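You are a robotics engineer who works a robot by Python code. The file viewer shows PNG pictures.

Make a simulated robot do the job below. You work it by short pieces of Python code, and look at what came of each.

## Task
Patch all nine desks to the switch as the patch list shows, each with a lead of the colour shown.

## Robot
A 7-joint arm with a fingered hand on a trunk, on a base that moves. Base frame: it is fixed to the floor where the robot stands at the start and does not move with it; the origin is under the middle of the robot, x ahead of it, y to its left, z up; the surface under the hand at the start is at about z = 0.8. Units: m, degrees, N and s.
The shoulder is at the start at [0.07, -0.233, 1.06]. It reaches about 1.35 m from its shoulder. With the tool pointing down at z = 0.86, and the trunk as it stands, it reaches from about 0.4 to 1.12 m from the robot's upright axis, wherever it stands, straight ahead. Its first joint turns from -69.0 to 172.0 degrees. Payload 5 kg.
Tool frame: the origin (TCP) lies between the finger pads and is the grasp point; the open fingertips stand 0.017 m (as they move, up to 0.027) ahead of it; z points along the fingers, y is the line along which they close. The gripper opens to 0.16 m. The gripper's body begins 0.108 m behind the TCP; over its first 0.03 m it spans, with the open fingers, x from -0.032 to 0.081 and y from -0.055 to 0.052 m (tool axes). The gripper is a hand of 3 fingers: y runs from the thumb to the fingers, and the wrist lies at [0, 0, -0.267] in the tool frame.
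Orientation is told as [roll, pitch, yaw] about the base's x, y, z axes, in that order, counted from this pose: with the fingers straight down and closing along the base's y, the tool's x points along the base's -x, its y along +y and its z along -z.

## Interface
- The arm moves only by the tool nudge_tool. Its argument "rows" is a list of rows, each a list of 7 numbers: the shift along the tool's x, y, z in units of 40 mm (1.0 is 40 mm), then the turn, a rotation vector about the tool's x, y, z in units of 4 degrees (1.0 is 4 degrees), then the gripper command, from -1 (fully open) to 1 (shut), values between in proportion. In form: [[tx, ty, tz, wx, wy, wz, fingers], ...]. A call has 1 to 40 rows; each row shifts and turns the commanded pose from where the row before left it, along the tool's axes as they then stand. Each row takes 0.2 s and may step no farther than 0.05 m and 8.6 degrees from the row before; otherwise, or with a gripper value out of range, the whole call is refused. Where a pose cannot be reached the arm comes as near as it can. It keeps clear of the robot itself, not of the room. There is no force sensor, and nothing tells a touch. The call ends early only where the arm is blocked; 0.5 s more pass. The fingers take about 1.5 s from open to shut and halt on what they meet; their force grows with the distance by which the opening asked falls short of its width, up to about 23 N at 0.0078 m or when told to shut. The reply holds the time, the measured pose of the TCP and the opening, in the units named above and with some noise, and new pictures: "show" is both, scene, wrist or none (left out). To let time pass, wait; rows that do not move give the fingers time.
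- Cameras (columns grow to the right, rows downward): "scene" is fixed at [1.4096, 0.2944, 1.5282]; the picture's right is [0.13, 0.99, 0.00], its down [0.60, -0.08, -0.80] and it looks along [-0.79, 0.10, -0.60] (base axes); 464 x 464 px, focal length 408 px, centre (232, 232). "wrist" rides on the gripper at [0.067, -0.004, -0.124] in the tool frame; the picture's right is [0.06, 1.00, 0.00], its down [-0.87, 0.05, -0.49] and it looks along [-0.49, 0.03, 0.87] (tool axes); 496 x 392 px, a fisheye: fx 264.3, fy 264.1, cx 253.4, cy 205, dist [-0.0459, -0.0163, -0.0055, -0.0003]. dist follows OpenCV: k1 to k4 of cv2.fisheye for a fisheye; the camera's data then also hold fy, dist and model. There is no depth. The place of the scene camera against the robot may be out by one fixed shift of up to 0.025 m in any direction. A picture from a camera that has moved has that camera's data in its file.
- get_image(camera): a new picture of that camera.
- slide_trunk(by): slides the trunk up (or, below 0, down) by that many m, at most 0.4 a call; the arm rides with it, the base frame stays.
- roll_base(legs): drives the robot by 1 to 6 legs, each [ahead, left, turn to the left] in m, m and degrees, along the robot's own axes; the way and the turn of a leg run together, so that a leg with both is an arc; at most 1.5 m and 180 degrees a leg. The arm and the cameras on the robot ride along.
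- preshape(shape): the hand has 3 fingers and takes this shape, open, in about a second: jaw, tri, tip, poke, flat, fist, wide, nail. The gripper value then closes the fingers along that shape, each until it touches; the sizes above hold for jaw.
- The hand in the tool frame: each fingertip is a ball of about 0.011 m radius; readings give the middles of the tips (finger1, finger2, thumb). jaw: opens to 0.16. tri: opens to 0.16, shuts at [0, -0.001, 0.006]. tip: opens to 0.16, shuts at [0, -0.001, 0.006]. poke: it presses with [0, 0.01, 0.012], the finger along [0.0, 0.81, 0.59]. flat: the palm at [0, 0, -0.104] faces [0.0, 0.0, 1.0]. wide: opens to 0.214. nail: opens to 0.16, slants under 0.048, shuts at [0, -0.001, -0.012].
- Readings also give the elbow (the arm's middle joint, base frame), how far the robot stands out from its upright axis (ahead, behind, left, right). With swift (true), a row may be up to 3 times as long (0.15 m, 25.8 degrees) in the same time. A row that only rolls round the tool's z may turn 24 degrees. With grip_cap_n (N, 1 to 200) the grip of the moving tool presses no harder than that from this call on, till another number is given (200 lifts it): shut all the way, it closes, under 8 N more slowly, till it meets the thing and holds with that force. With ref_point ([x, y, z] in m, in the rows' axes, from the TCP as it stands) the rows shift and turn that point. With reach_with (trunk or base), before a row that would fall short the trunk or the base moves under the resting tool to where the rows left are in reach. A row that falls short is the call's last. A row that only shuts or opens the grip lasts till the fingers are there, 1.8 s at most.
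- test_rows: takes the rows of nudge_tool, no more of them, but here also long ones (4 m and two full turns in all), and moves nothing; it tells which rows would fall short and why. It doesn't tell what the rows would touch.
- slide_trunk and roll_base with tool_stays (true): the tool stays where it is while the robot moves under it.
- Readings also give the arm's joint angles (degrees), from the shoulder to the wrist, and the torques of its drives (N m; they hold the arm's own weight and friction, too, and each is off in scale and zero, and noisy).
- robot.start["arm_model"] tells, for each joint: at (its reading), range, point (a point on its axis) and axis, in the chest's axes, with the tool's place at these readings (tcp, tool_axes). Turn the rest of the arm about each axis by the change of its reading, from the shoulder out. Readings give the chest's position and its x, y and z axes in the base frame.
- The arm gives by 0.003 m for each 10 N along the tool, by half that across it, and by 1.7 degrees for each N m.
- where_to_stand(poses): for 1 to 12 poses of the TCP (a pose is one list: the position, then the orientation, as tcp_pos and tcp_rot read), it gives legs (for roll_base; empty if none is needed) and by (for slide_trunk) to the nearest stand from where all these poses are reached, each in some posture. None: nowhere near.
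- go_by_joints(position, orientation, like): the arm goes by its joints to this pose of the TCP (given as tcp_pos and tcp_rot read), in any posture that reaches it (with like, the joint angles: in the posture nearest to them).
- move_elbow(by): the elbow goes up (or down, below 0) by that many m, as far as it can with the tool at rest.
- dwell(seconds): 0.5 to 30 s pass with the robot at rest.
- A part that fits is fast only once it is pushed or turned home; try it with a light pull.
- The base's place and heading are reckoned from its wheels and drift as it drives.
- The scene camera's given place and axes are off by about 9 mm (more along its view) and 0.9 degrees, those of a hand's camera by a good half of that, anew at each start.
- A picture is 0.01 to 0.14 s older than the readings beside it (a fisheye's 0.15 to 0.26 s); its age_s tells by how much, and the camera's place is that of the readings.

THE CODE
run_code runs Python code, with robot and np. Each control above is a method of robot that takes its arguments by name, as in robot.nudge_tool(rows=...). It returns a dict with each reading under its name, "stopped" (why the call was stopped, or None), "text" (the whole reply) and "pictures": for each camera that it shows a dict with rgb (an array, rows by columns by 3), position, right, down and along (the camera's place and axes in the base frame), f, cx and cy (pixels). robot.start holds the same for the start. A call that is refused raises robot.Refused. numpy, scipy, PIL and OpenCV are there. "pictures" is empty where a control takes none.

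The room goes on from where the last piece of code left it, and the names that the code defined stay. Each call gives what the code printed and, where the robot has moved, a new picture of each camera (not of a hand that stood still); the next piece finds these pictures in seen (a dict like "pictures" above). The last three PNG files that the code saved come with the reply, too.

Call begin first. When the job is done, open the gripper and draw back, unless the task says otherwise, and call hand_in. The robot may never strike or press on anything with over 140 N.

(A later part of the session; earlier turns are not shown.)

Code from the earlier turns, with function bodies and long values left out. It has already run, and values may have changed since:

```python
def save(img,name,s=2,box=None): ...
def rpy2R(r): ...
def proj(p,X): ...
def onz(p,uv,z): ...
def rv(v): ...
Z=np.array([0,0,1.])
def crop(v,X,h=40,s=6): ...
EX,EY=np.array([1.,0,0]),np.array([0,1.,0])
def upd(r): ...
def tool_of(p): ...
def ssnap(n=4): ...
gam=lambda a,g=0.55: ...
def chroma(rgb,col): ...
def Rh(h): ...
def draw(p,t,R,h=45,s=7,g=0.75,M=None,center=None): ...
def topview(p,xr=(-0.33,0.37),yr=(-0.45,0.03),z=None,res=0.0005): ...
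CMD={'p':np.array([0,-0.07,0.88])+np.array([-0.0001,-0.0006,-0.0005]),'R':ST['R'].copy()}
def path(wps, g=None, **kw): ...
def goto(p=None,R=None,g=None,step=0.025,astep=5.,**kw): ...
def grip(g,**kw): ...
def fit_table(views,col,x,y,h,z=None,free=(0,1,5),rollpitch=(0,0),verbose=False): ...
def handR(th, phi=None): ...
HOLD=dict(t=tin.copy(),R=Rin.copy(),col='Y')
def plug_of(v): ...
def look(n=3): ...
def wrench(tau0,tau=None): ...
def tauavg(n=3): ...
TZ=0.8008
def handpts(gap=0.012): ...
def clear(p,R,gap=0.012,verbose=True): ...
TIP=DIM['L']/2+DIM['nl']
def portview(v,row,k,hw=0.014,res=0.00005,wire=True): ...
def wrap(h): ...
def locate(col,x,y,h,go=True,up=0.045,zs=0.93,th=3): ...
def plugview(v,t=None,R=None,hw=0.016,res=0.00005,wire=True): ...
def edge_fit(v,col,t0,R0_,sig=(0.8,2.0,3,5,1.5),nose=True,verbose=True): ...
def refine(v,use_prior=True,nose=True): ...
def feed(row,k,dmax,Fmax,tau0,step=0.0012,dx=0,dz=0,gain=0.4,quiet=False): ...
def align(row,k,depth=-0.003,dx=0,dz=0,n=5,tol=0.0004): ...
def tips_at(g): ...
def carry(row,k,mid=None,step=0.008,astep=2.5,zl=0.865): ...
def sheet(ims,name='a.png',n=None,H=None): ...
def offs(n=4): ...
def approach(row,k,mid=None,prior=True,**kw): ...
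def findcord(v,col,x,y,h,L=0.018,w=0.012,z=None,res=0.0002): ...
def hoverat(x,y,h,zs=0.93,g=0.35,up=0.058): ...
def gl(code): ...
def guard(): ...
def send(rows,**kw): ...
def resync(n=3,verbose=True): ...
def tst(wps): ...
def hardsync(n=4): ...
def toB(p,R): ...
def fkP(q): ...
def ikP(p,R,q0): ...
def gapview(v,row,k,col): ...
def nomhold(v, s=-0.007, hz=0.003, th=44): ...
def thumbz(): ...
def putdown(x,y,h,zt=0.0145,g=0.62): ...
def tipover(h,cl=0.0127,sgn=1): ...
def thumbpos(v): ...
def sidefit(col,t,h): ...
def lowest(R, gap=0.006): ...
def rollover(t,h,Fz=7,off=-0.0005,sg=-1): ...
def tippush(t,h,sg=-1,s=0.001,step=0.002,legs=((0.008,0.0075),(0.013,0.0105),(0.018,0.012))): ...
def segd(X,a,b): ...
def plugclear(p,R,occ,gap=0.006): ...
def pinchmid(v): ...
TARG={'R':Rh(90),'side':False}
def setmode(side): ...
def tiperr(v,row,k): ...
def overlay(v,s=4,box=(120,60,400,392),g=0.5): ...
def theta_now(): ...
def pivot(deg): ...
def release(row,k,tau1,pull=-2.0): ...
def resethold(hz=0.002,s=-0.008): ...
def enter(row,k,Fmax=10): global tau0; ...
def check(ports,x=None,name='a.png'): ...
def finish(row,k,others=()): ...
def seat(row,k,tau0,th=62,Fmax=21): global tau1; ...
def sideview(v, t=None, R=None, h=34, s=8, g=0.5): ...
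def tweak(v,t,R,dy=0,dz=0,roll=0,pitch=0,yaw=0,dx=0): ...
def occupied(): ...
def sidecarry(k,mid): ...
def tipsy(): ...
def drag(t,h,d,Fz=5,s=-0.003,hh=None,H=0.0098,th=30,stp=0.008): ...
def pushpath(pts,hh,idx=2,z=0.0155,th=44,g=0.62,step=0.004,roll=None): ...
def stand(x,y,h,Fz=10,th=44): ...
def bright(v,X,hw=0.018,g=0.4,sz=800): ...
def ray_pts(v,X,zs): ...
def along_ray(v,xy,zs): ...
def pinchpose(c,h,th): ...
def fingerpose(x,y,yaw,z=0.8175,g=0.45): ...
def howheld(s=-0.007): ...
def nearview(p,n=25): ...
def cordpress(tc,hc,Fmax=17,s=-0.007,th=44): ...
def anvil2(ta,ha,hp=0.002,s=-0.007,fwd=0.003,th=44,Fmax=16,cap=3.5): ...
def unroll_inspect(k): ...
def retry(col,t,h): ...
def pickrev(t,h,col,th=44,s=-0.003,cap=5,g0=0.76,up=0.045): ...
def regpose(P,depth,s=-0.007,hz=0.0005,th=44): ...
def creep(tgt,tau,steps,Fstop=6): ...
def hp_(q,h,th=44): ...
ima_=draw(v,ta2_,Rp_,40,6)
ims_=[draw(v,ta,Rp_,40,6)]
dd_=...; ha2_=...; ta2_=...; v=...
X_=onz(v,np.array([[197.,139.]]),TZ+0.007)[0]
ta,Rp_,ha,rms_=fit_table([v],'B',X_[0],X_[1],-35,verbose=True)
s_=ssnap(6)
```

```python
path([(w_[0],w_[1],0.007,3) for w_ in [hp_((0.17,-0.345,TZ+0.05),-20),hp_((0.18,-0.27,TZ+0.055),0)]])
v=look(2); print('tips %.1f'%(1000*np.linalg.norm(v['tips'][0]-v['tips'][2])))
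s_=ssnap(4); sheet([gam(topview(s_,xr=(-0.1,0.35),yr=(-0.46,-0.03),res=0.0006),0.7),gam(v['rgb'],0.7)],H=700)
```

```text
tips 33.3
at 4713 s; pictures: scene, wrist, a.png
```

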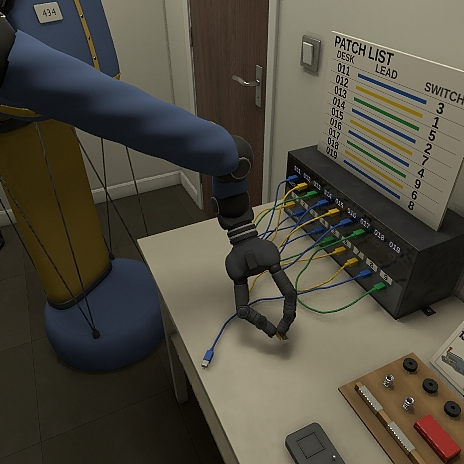

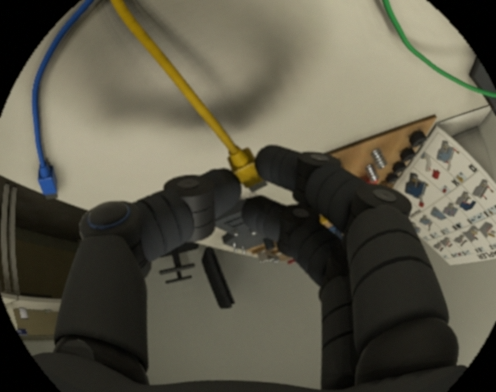

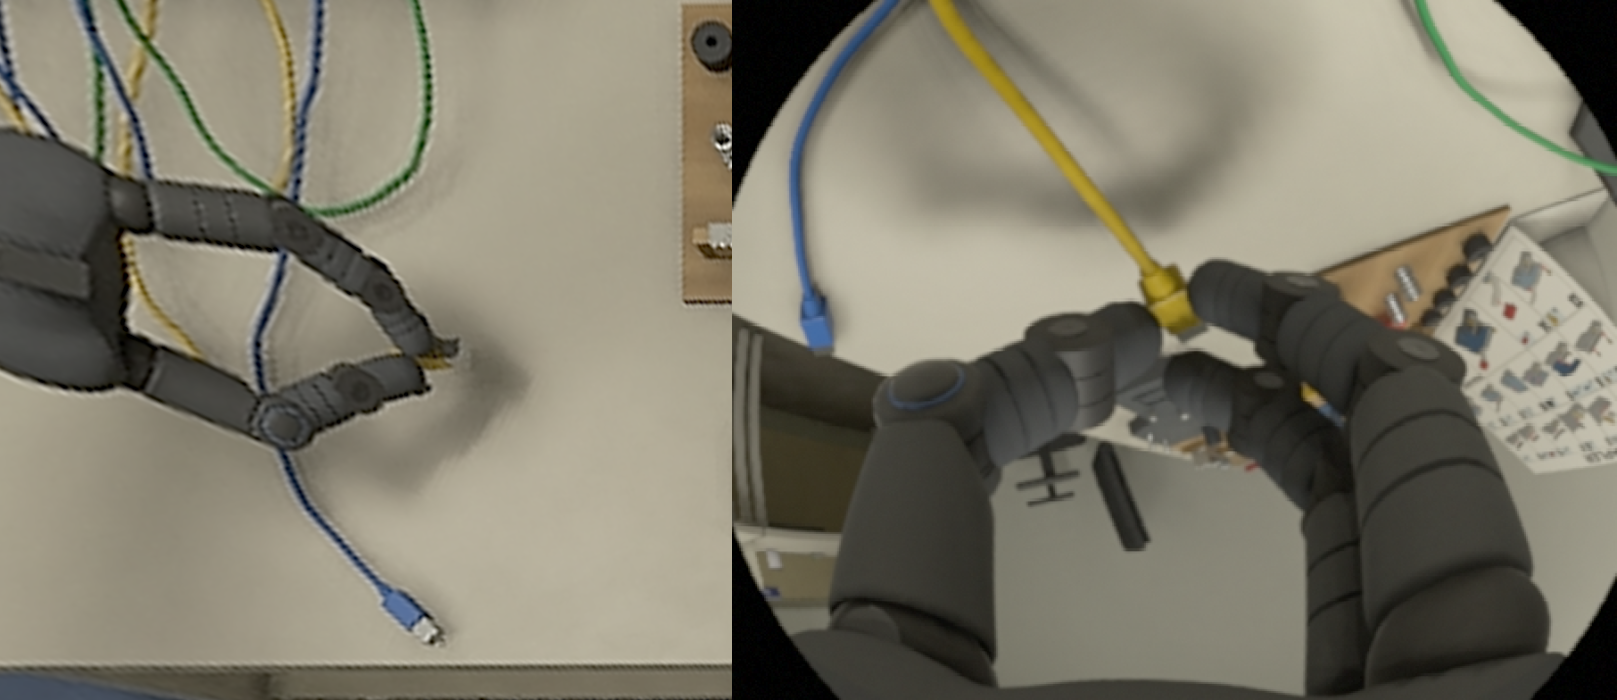

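```python
HOLD['col']='Y'
v=resethold(hz=0.008,s=-0.0065)
carry('d',8,mid=[(0.17,-0.21,0.91,35),(0.15,-0.14,0.95,75)],zl=0.865,step=0.009,astep=3)
resync(2)
v=look(10); print('tips %.1f'%(1000*np.linalg.norm(v['tips'][0]-v['tips'][2])))
im0_=plugview(v); refine(v); im1_=plugview(v); print(theta_now())
sheet([im0_,im1_],H=600)
```

```text
tips in plug frame [[-6.6, 15.2, 6.8], [11.7, -3.1, 24.5], [-6.4, -18.0, 9.2]] gap 0.0033
resync [ 1.2 -0.3  0.8] [ 0.09 -0.16  0.05]
tips 32.6
edge fit [-0.46  0.96 -2.97 -6.34  0.76] tip shift [-0.15 -0.07  3.66] fr0.1 fr0.0 fr-0.0 fr-0.1 re0.0 re0.1 re0.0 re-0.1 re-0.1 re-0.0
tips in plug frame [[-5.2, 15.1, 7.1], [14.2, -3.3, 22.0], [-5.7, -17.5, 8.3]] gap 0.0034
37.73756350792864
at 4724 s; pictures: scene, wrist, a.png
```

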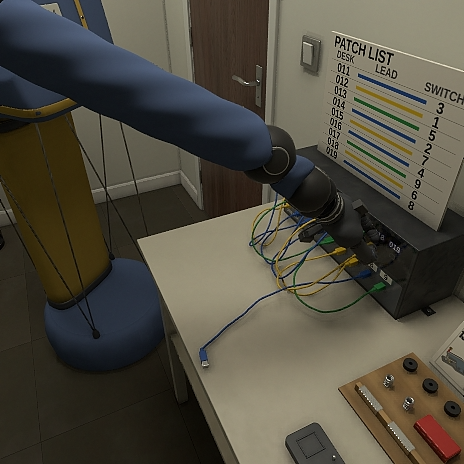

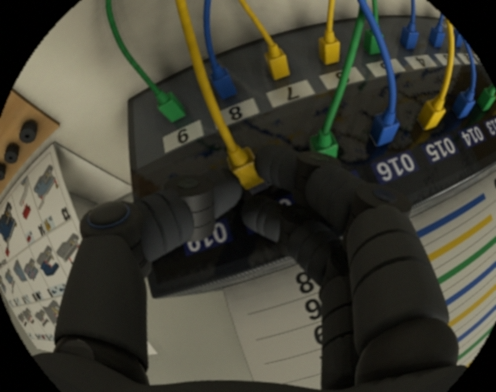

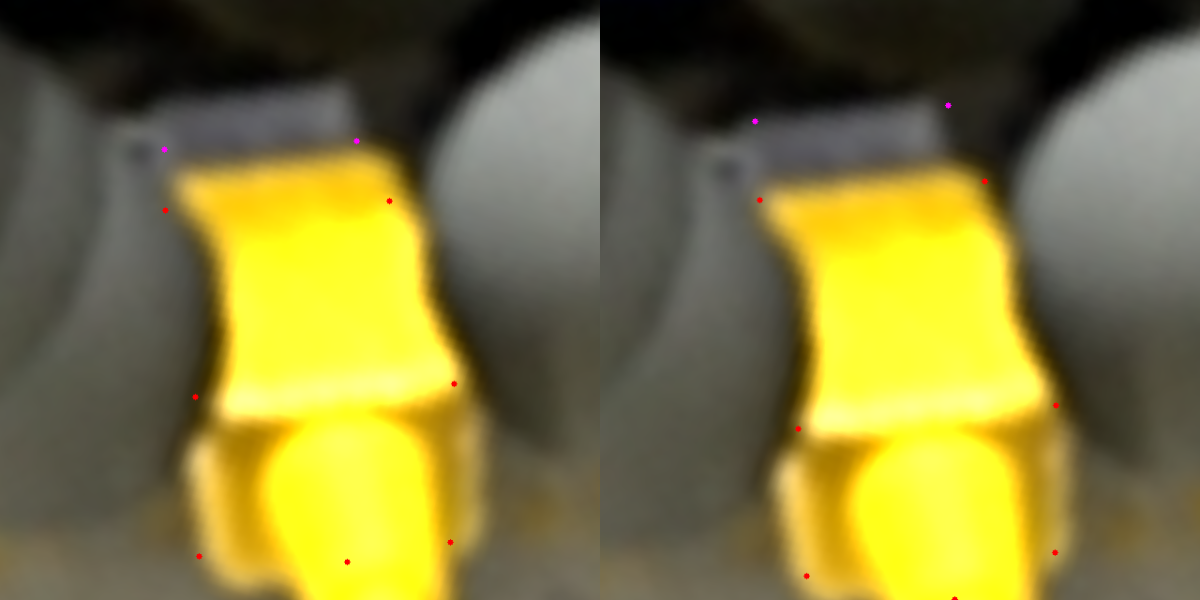

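```python
TARG['R']=Rh(90)@rv(np.radians([0,-7,0]))
v=look(1); e_,a_=tiperr(v,'d',8); print(np.round(e_*1000,1),np.round(a_,1))
tweak(v,*plug_of(v),dy=0.15,yaw=0.4)
align('d',8,depth=-0.0025,n=3,tol=0.0005)
v=look(8); o=edge_fit(v,'Y',*plug_of(v),nose=False); print('tips %.1f'%(1000*np.linalg.norm(v['tips'][0]-v['tips'][2])))
sheet([plugview(v),plugview(v,o[0],o[1]),portview(v,'d',8)],H=600); tipsy()
```

```text
[ 1.9 -3.5  5.4] [-0.5 -2.2  0.6]
aligned 5 [-0.11  0.76  0.06] [-0.1  0.1 -0.2]
edge fit [-0.    0.06 -2.19 -0.57  0.29] tip shift [-0.    0.12  0.3 ] fr0.1 fr0.1 fr-0.0 fr-0.1 re0.0 re0.1 re-0.0 re-0.1 re-0.1 re0.0
tips 32.6
tip centres y [-31.8 -14.6 -32.8] nail y [-23.4  -6.2 -24.4]
at 4729 s; pictures: scene, wrist, a.png
```

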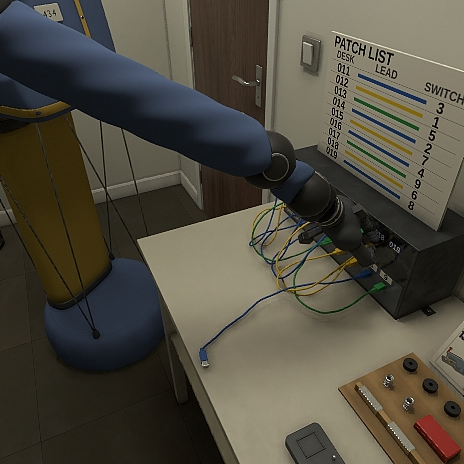

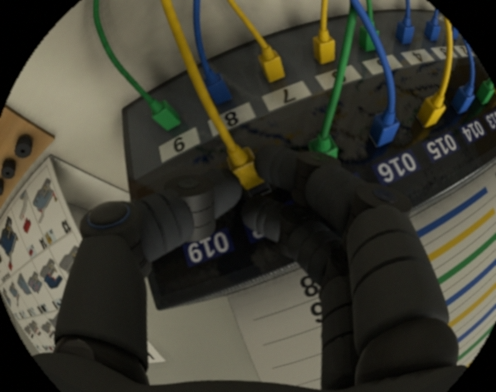

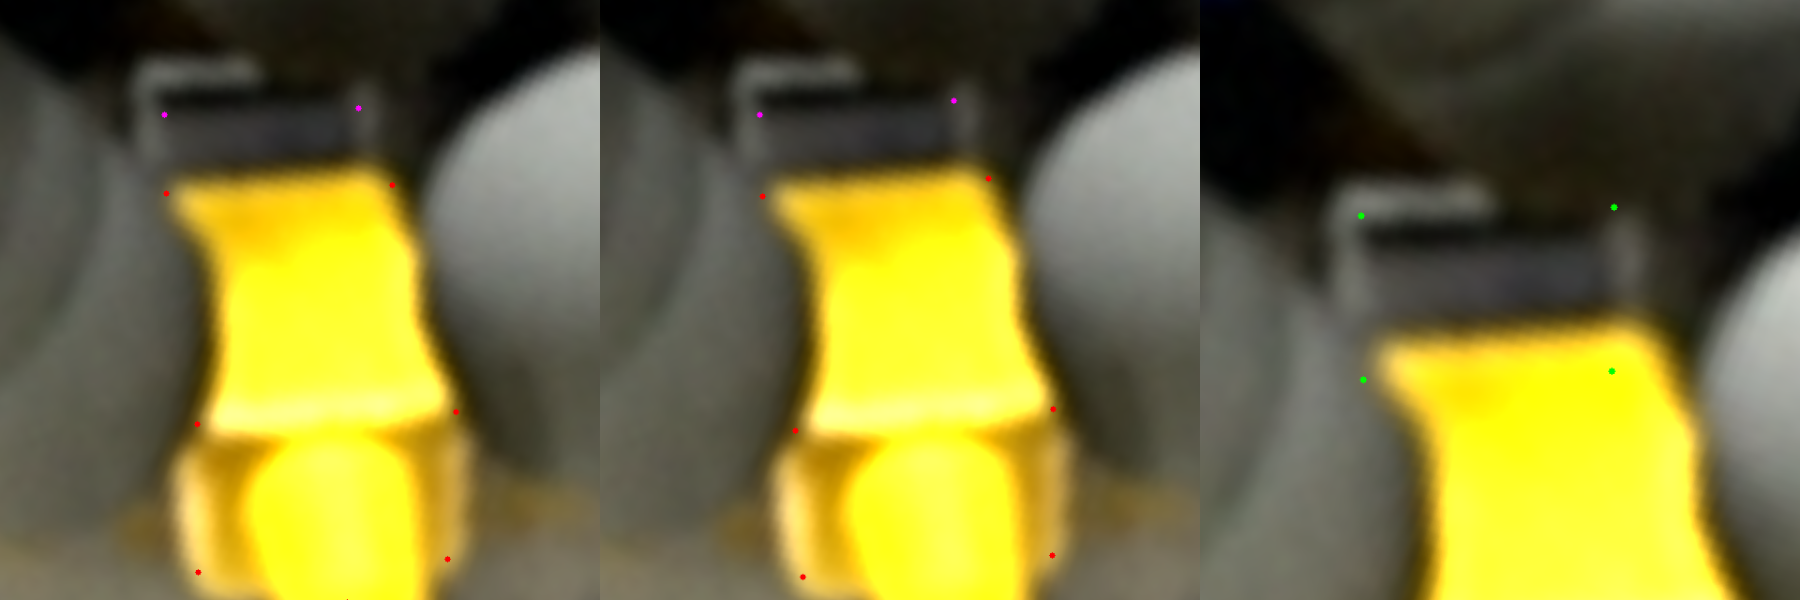

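```python
tau0=tauavg(2)
v,e_,F_=feed('d',8,0.0015,3.5,tau0,step=0.001)
im1_=portview(v,'d',8)
def level(row,k,d1,dth,tilt0,n=6):
    v=look(1); tp,tR=tool_of(v); tt,RR=plug_of(v); ft=np.array(v['tips']); m=(ft[0]+ft[2])/2
    q=(tp+tR@m-tt)@RR; tip0=tt+RR[:,0]*TIP; m0=tp+tR@m; cm0=CMD['p']+CMD['R']@m; Rc0=CMD['R'].copy(); wp=[]
    for i in range(1,n+1):
        f=i/n; Rp=rv(-EX*np.radians(tilt0*f))@RR; tip=tip0+EY*d1*f; mm=tip-Rp[:,0]*TIP+Rp@q
        Rc=rv(EX*np.radians(dth*f))@Rc0; wp.append((cm0+(mm-m0)-Rc@m,Rc,0.005,2.5))
    path(wp)
    Rh_=rv(EX*np.radians(dth))@tR; HOLD['R']=Rh_.T@Rp; HOLD['t']=m-HOLD['R']@q
level('d',8,0.001,13,7)
TARG['R']=Rh(90)
v=look(4); print(np.round(tiperr(v,'d',8)[0]*1000,1),np.round(tiperr(v,'d',8)[1],1),theta_now(),np.round(wrench(tau0,tauavg(2)),1),'tips %.1f'%(1000*np.linalg.norm(v['tips'][0]-v['tips'][2]))); tipsy()
sheet([im1_,plugview(v),portview(v,'d',8)],H=600)
```

```text
feed (-0.1 -1.7 0.1|0 0 -0) (0.4 -1.4 -0.7|-0 -1 0) (-0.1 0.2 -0.2|-0 -1 0) (-0.4 1.0 0.1|0 -1 -0) (-0.7 1.7 0.3|-0 -0 0)
[-1.7  0.8  0.2] [-0.1  0.3 -0.1] 57.76292072210153 [-1.1 -0.8  1. ] tips 21.0
tip centres y [-32.2 -16.  -28. ] nail y [-22.1  -5.9 -17.9]
at 4740 s; pictures: scene, wrist, a.png
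```

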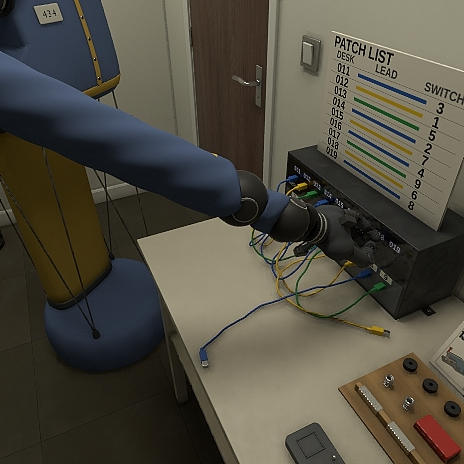

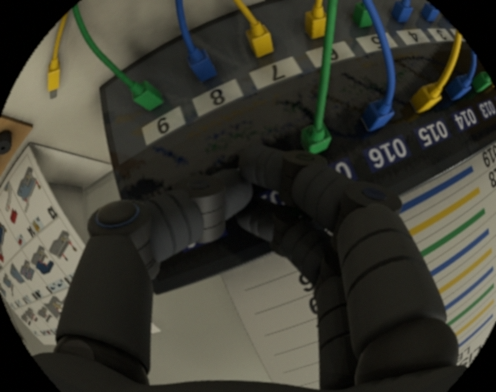

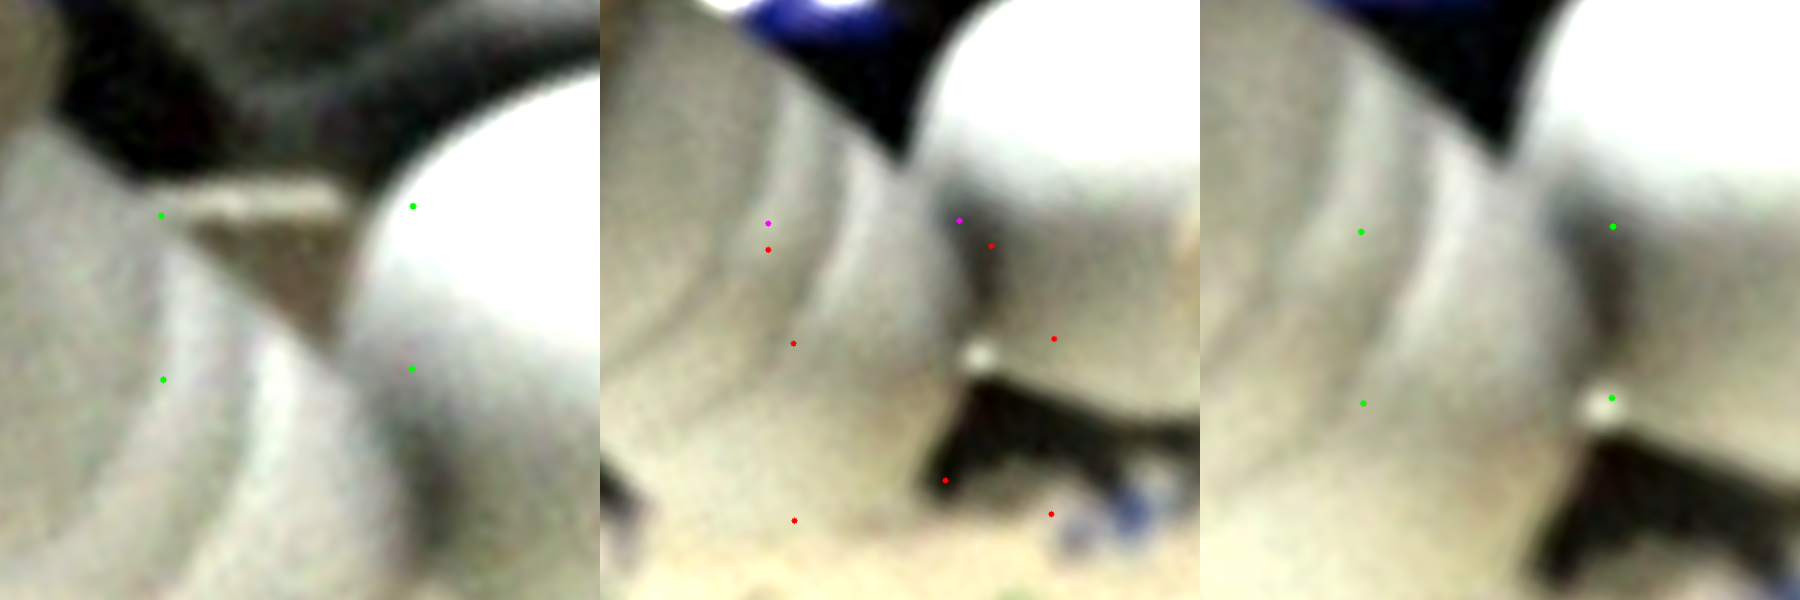

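```python
setmode(False)
path([(CMD['p']+np.array([0,-0.03,0.03]),CMD['R'],0.01,3),(np.array([0.18,-0.11,1.0]),rpy2R([0,-12,80]),0.015,4)])
grip(0.2,grip_cap_n=200); resync()
v=look(8); print(v.get('nf'))
s_=ssnap(8)
sheet([gam(topview(v,xr=(0.05,0.35),yr=(-0.25,0.02),res=0.0004),0.7),gam(s_['rgb'][200:400,190:420],0.7)],H=800)
save(gam(topview(s_,xr=(-0.3,0.42),yr=(-0.47,0.03),res=0.0007),0.7),'b.png',1)
```

```text
resync [0.3 1.4 0.7] [ 0.05  0.29 -0.25]
6
at 4748 s; pictures: scene, wrist, a.png, b.png
```

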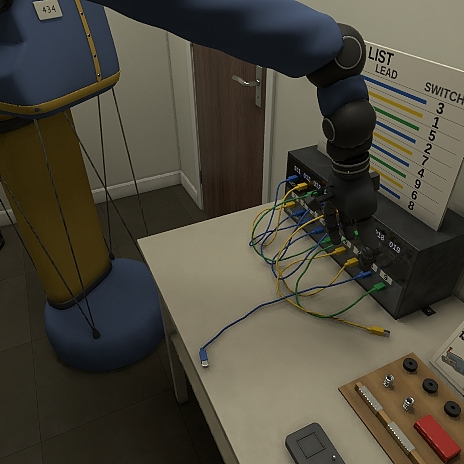

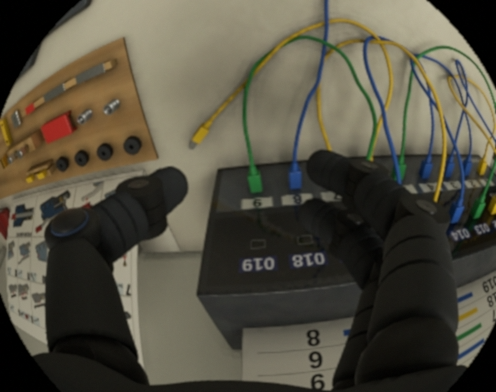

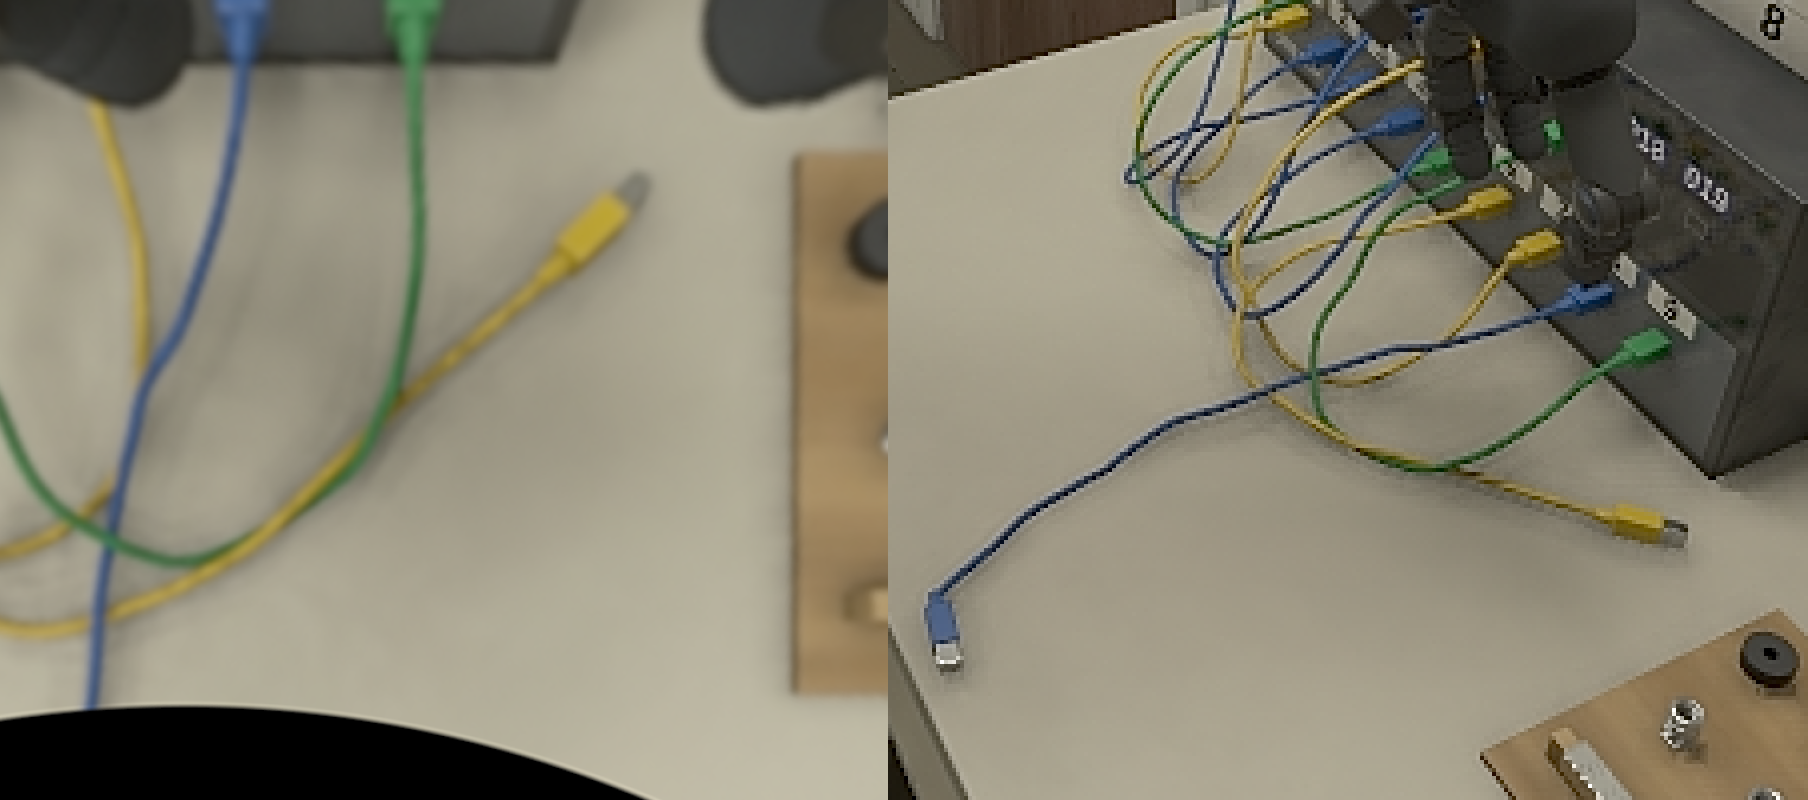

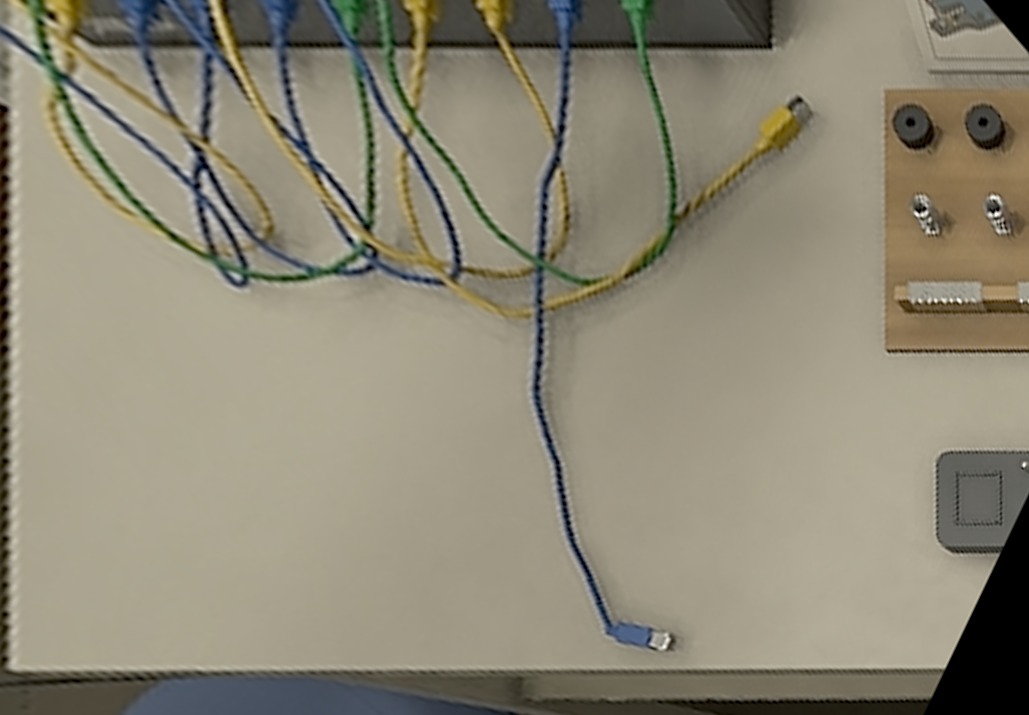

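```python
v=look(12)
tY_,Rp_,hY_,rms_=fit_table([v],'Y',0.248,-0.058,45,verbose=True)
imY_=[draw(v,tY_,Rp_,24,10),gam(crop(v,tY_,24,10),0.7)]
path([(np.array([0.17,-0.25,1.0]),rpy2R([0,-10,50]),0.02,4)])
tB_,hB_,v,im=locate('B',0.147,-0.414,-10,go=True,zs=0.96); hB_=wrap(hB_); print(tB_,hB_)
sheet(imY_+[im,gam(crop(v,tB_,40,6),0.7),gam(v['rgb'],0.7)])
```

```text
plug Y [ 0.2491 -0.0593  0.8057] h 43.6 rms 0.054 rp [0. 0.]
plug B [ 0.1463 -0.4166  0.8057] h -11.8 rms 0.065 rp [0. 0.]
[ 0.1463 -0.4166  0.8057] -11.754777427026383
at 4756 s; pictures: scene, wrist, a.png
```

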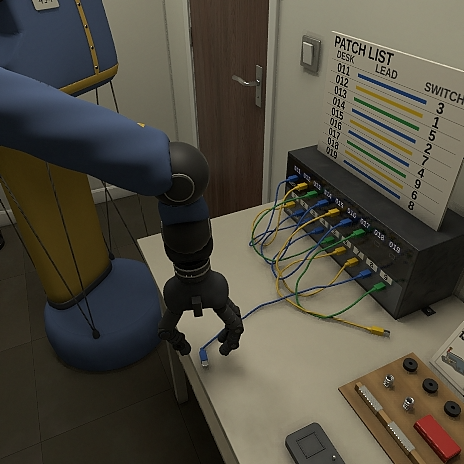

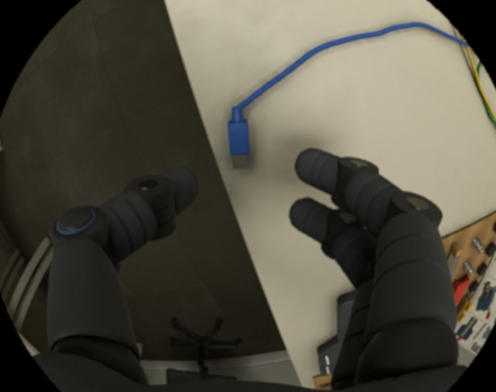

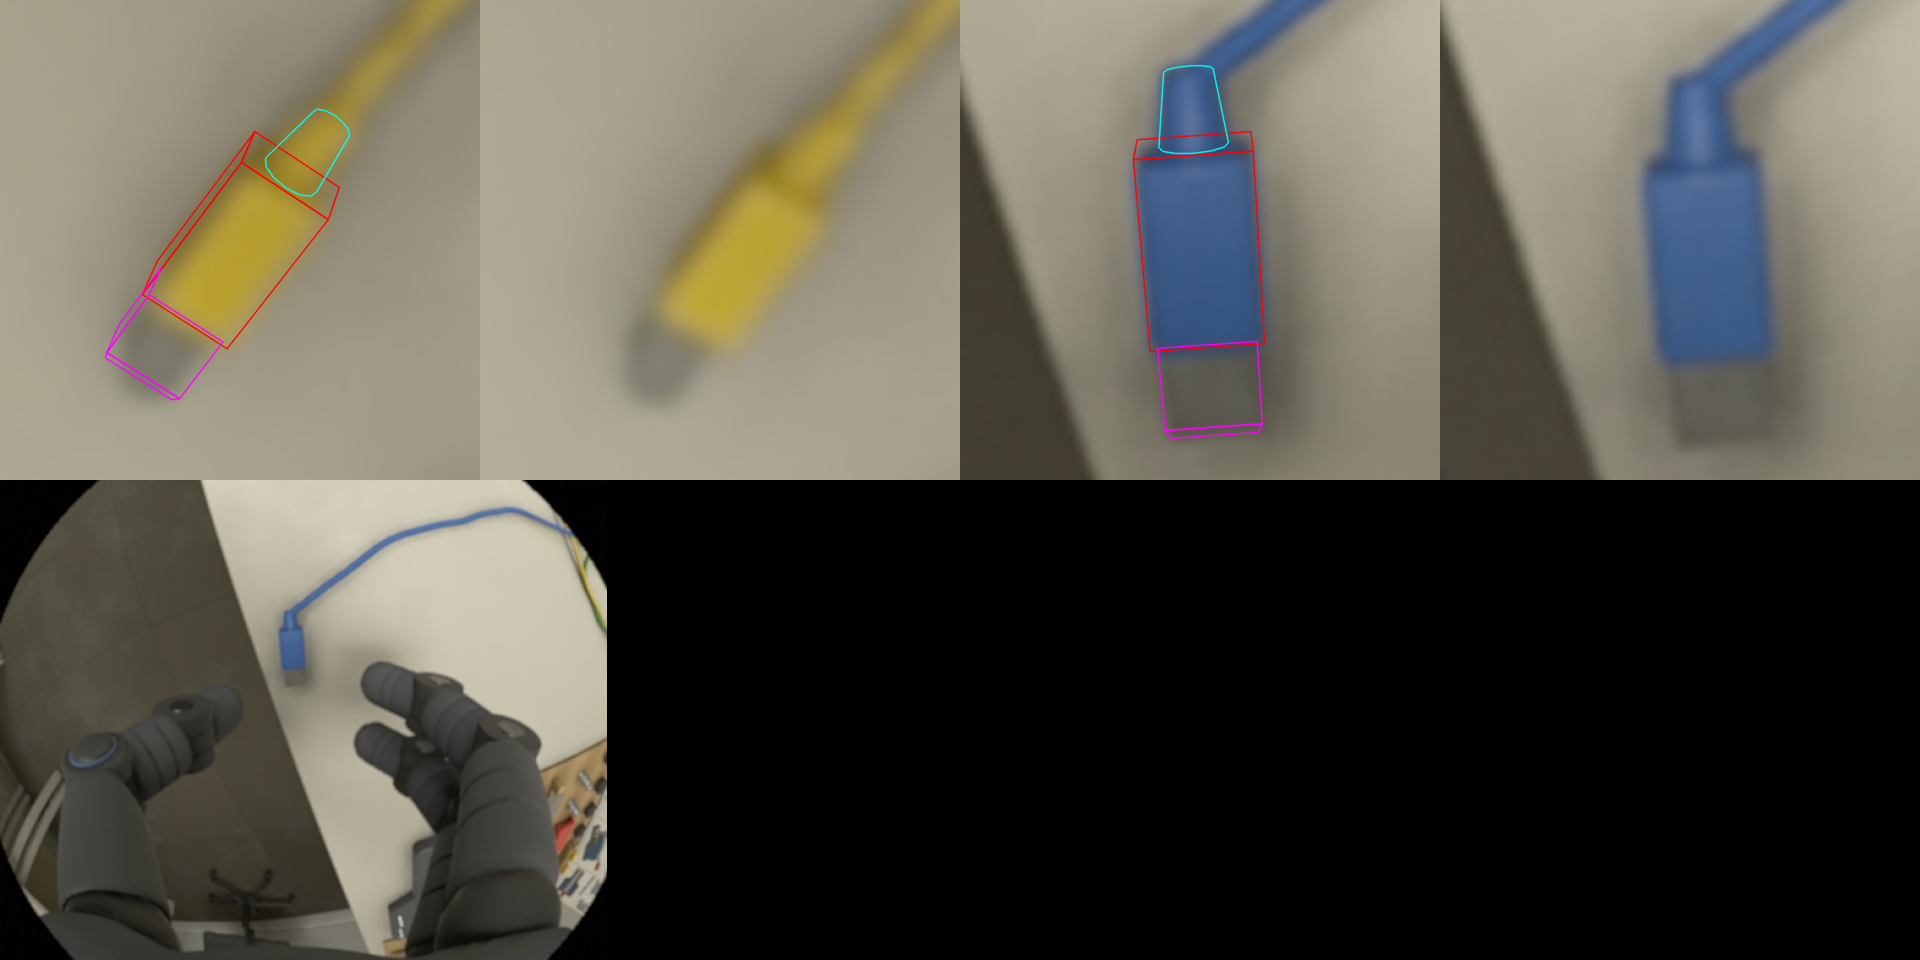

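```python
resync()
A_=Rh(-14); c0_=tB_+A_@np.array([0.0,-0.023,0]); zf_=TZ+0.0152
pts_=[c0_[:2],c0_[:2]+np.array([0.012,0.045]),c0_[:2]+np.array([0.045,0.105]),c0_[:2]+np.array([0.068,0.150])]
W_=[fingerpose(q_[0],q_[1],-14,z=zf_,g=0.45) for q_ in pts_]
tst([(W_[0][0]+Z*0.04,W_[0][1])]+W_)
goto(W_[0][0]+Z*0.035,W_[0][1],g=0.45,step=0.01,astep=3); resync(2)
goto(W_[0][0]+Z*0.012,W_[0][1],step=0.006)
v=look(3); a_,B_=tool_of(v); T_=a_+np.array(v['tips'])@B_.T; print(np.round(T_,4),c0_)
off_=np.clip(np.r_[c0_[:2],zf_+0.012]-T_[:2].mean(0),-0.004,0.004); print(off_)
sheet([draw(v,tB_,Rh(hB_),60,5),gam(v['rgb'],0.7)])
```

```text
resync [ 1.6 -0.9  0.2] [-0.23 -0.08  0.08]
8 every row is in reach
fingertips at the last pose, as now bent (base frame): [[0.876, 0.429, 0.816], [0.906, 0.432, 0.817], [0.897, 0.356, 0.817]]
resync [-1.7  1.2  1.8] [ 0.39 -0.1   0.08]
[[ 0.1275 -0.4376  0.8239]
 [ 0.156  -0.445   0.8245]
 [ 0.1257 -0.5053  0.8263]] [ 0.1407 -0.439   0.8057]
[-0.001   0.0024  0.0038]
at 4763 s; pictures: scene, wrist, a.png
```

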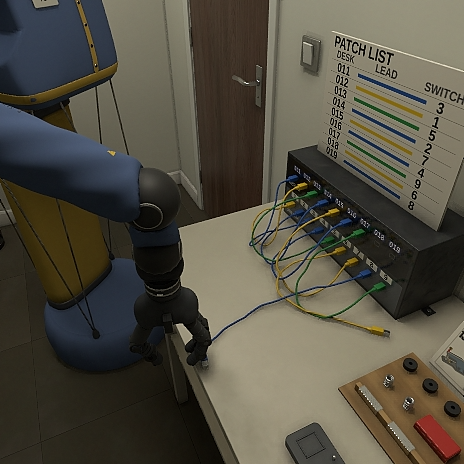

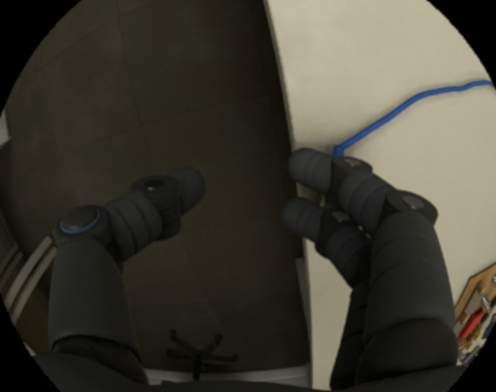

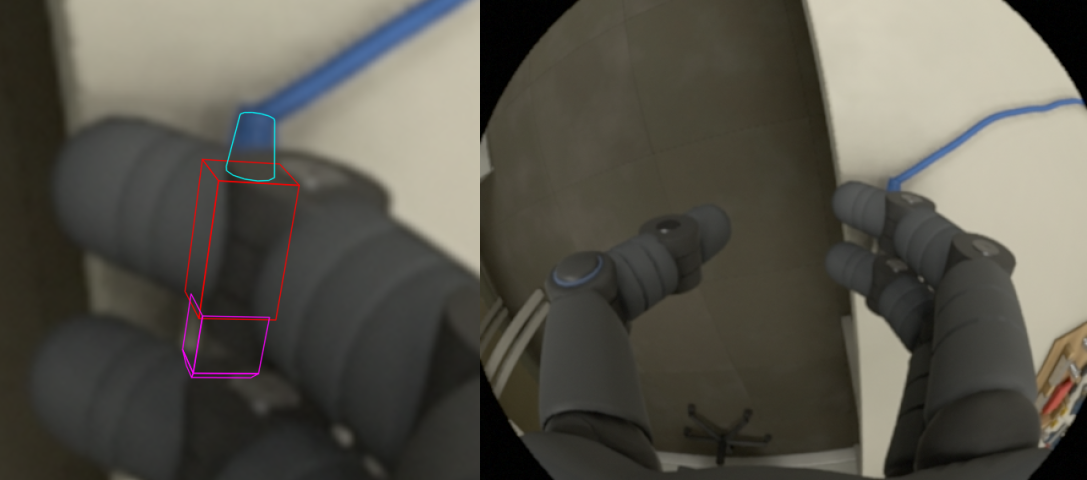

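```python
p0_=CMD['p']+off_*np.array([1,0,1])-Z*0.012; Rc_=CMD['R'].copy(); tau0=tauavg(2)
Q_=[p0_+np.r_[q_-pts_[0],0] for q_ in pts_]
path([(Q_[0],Rc_,0.003,3),(Q_[1],Rc_,0.003,3)])
v1_=look(2); a_,B_=tool_of(v1_); print(np.round((a_+np.array(v1_['tips'])@B_.T)[:,2]-TZ,4),np.round(wrench(tau0,tauavg(2)),1))
path([(Q_[2],Rc_,0.004,3)]); v2_=look(2)
path([(Q_[3],Rc_,0.004,3),(Q_[3]+np.array([-0.002,-0.006,0.003]),Rc_,0.003,3),(Q_[3]+np.array([-0.002,-0.008,0.06]),Rc_,0.008,3)])
v=look(3)
sheet([gam(v_['rgb'],0.7) for v_ in (v1_,v2_,v)])
s_=ssnap(4); save(gam(topview(s_,xr=(-0.3,0.42),yr=(-0.47,0.03),res=0.0007),0.7),'b.png',1)
```

```text
[0.0147 0.0154 0.0171] [ 0.3 -0.2  2.7]
at 4780 s; pictures: scene, wrist, a.png, b.png
```

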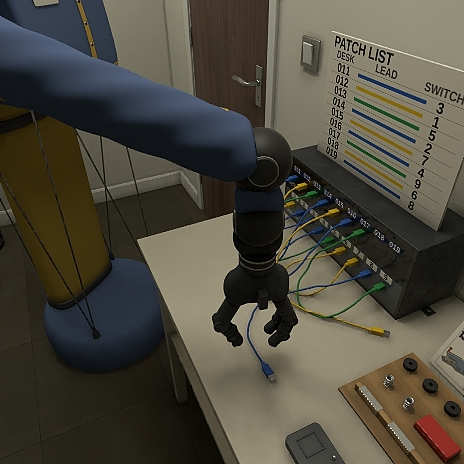

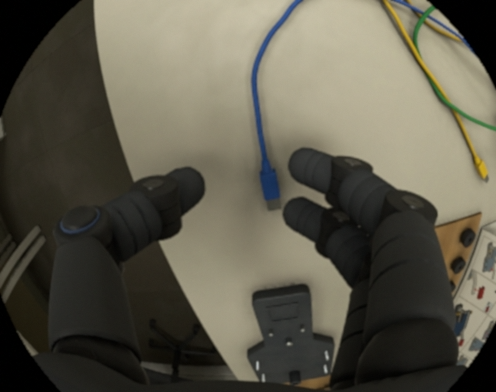

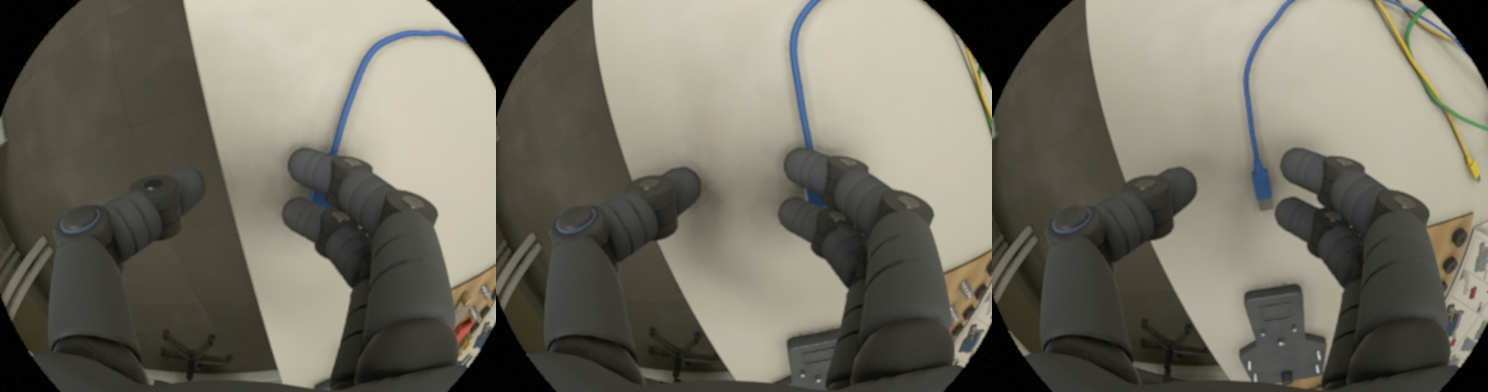

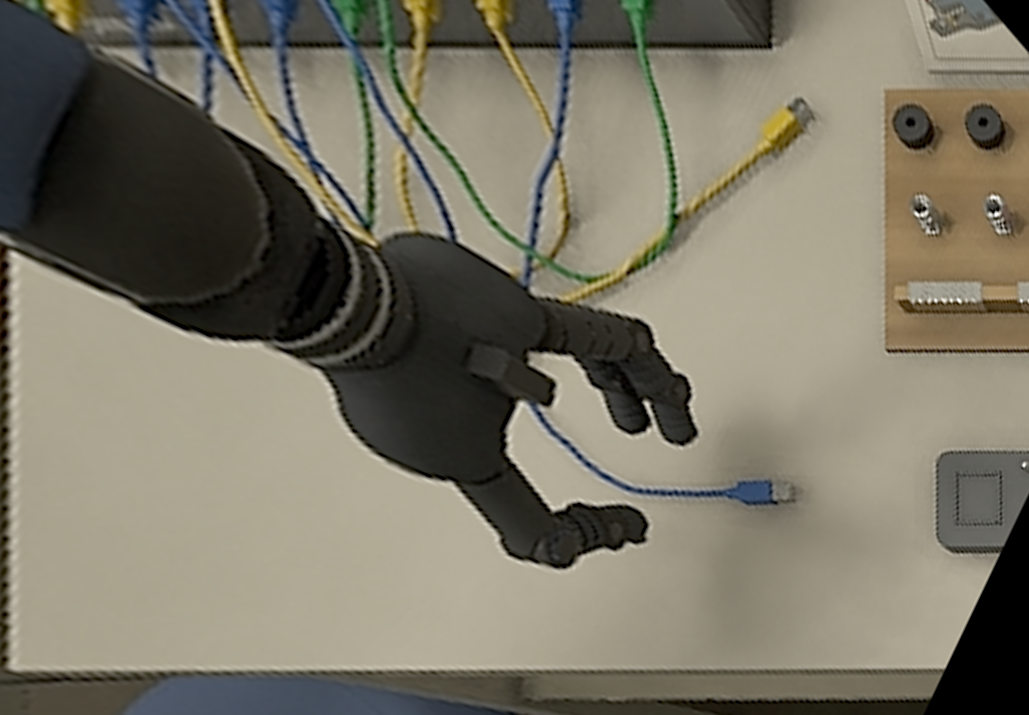

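```python
X_=onz(v,np.array([[269.,184.]]),TZ+0.007)[0]
tB_,Rp_,hB_,rms_=fit_table([v],'B',X_[0],X_[1],0,verbose=True)
A_=Rh(8); c0_=tB_+A_@np.array([0.001,-0.023,0]); zf_=TZ+0.0148
pts_=[c0_[:2],c0_[:2]+np.array([-0.004,0.03]),c0_[:2]+np.array([-0.012,0.064])]
W_=[fingerpose(q_[0],q_[1],8,z=zf_,g=0.45) for q_ in pts_]
goto(W_[0][0]+Z*0.035,W_[0][1],g=0.45,step=0.01,astep=3); resync(2)
goto(W_[0][0]+Z*0.012,W_[0][1],step=0.006)
v=look(3); a_,B_=tool_of(v); T_=a_+np.array(v['tips'])@B_.T
off_=np.clip(np.r_[c0_[:2],zf_+0.012]-T_[:2].mean(0),-0.004,0.004); print(off_)
p0_=CMD['p']+off_-Z*0.012; Rc_=CMD['R'].copy()
Q_=[p0_+np.r_[q_-pts_[0],0] for q_ in pts_]
path([(q_,Rc_,0.003,3) for q_ in Q_]+[(Q_[-1]+np.array([0,-0.006,0.003]),Rc_,0.002,3),(Q_[-1]+np.array([0,-0.012,0.06]),Rc_,0.008,3)])
v=look(3)
sheet([gam(v['rgb'],0.7)],H=700)
s_=ssnap(4); save(gam(topview(s_,xr=(-0.3,0.42),yr=(-0.47,0.03),res=0.0007),0.7),'b.png',1)
```

```text
plug B [ 0.2292 -0.3157  0.8057] h 1.0 rms 0.037 rp [0. 0.]
resync [ 1.4 -1.  -2.4] [-0.09 -0.11 -0.22]
[0.0005 0.0001 0.0009]
at 4793 s; pictures: scene, wrist, a.png, b.png
```

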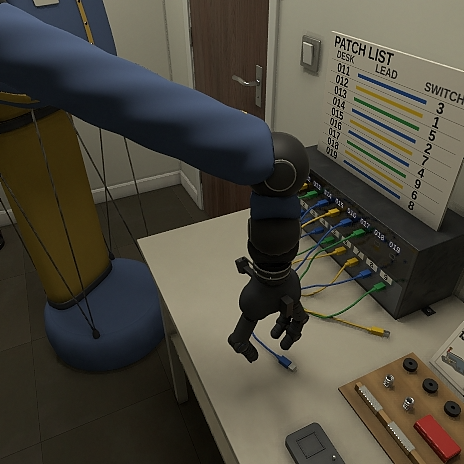

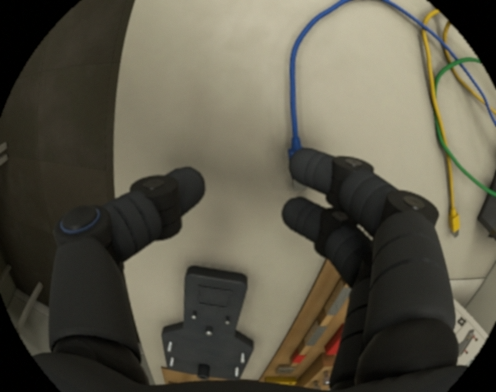

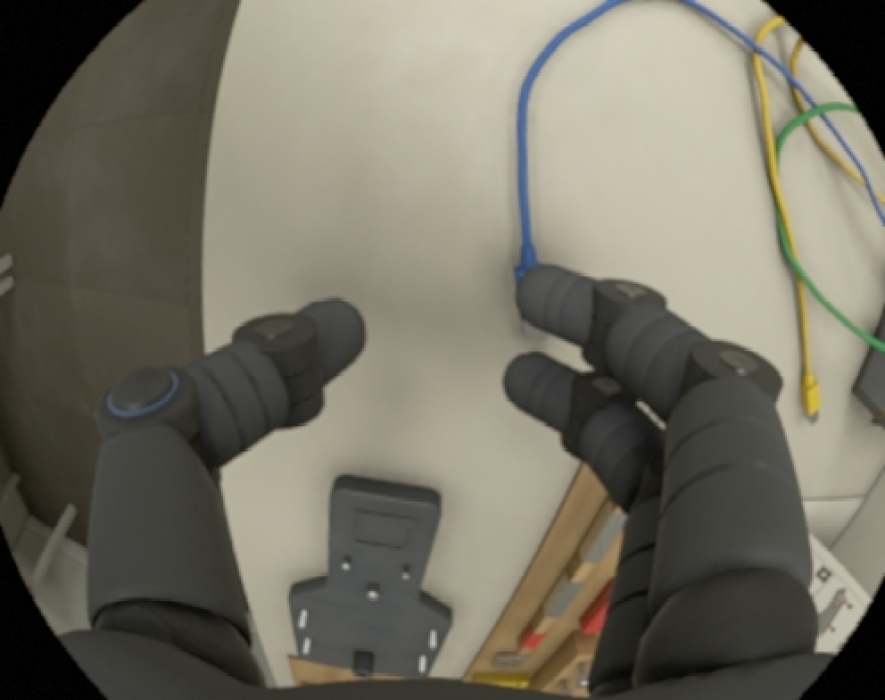

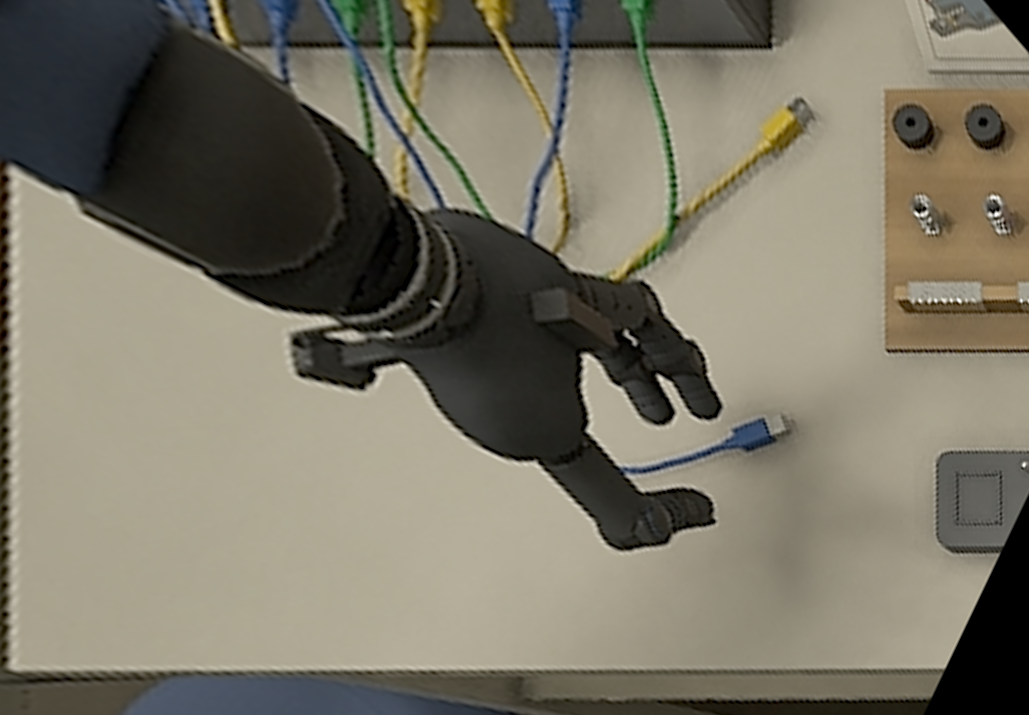

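```python
tB_,hB_,v,imB_=locate('B',0.227,-0.274,17,go=False,up=0.05); hB_=wrap(hB_); print(tB_,hB_)
goto(np.array([0.24,-0.22,0.93]),Rh(70)@handR(35),step=0.015,astep=4)
r_=robot.slide_trunk(by=-0.22,tool_stays=True); upd(r_); hardsync(3); print(r_['joint angles'],r_['chest position'])
OBS_=[((0.184,0,0.859),(0.184,-0.034,0.859),0.007,'s9'),((0.184,-0.034,0.859),(0.19,-0.08,0.85),0.003,'green'),((0.19,-0.08,0.85),(0.195,-0.11,0.835),0.003,'green'),((0.195,-0.11,0.835),(0.18,-0.145,0.825),0.003,'green'),
      ((0.34,-0.055,0.803),(0.34,-0.055,0.806),0.016,'wheel'),((0.35,-0.12,0.803),(0.35,-0.12,0.822),0.006,'spring'),((0.342,-0.18,0.817),(0.45,-0.18,0.817),0.006,'block')]
def obsclear(p,R,gap):
    o=[]
    for nm,X,r in handpts(gap):
        X=p+R@np.array(X)
        for a,b,rr,n in OBS_: o.append((round((segd(X,np.array(a),np.array(b))-r-rr)*1000,1),nm,n))
    o.sort(); return o[0]
gp_=0.75
for hh_ in (85,95,105):
    R_=Rh(hh_)@rv(np.radians([-7,0,0]))@handR(44); tb_=tips_at(gp_)[0]
    PP_=[np.array([q_[0],q_[1],TZ+0.0142])-R_@tb_ for q_ in [(0.2437,-0.035),(0.25,-0.06),(0.255,-0.09),(0.256,-0.13),(0.252,-0.185)]]
    print(hh_,[obsclear(p_,R_,0.02) for p_ in PP_],round(clear(PP_[0],R_,0.02,False)*1000,1),np.round(PP_[0]+R_@tips_at(gp_)[2],4),min((PP_[0]+R_@np.array(X_))[2]-r__-TZ for nm_,X_,r__ in handpts(0.02)))
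    tst([(PP_[0]+Z*0.04,R_)]+[(p_,R_) for p_ in PP_])
```

```text
plug B [ 0.2275 -0.2767  0.8057] h 19.9 rms 0.036 rp [0. 0.]
[ 0.2275 -0.2767  0.8057] 19.935399864750607
[101.0, 50.5, -108.3, 83.0, -45.7, 9.3, 29.4] [0.0525, -0.1405, 1.2298]
85 [(np.float64(-2.6), 'pip', 'green'), (np.float64(2.9), 'pip', 'green'), (np.float64(13.3), 'pip', 'green'), (np.float64(11.6), 'tpip', 'block'), (np.float64(28.2), 'tdip', 'block')] 9.9 [ 0.2887 -0.0419  0.8165] 0.0007760948494502928
10 every row is in reach
fingertips at the last pose, as now bent (base frame): [[0.885, 0.539, 0.817], [0.891, 0.561, 0.836], [0.961, 0.545, 0.812]]
95 [(np.float64(1.3), 'pip', 'green'), (np.float64(7.7), 'pip', 'green'), (np.float64(9.6), 'tpip', 'spring'), (np.float64(8.3), 'tpip', 'block'), (np.float64(19.5), 'tdip', 'block')] 8.7 [ 0.2892 -0.034   0.8165] 0.0007760948494502928
10 every row is in reach
fingertips at the last pose, as now bent (base frame): [[0.885, 0.536, 0.817], [0.887, 0.56, 0.836], [0.958, 0.556, 0.812]]
105 [(np.float64(6.3), 'pip', 'green'), (np.float64(8.6), 'tdip', 'wheel'), (np.float64(3.4), 'tpip', 'spring'), (np.float64(13.1), 'tpip', 'block'), (np.float64(13.4), 'tdip', 'block')] 5.3 [ 0.2884 -0.0261  0.8165] 0.0007760948494502928
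11 every row is in reach
fingertips at the last pose, as now bent (base frame): [[0.885, 0.533, 0.817], [0.884, 0.557, 0.836], [0.955, 0.566, 0.812]]
at 4803 s; pictures: scene, wrist
```

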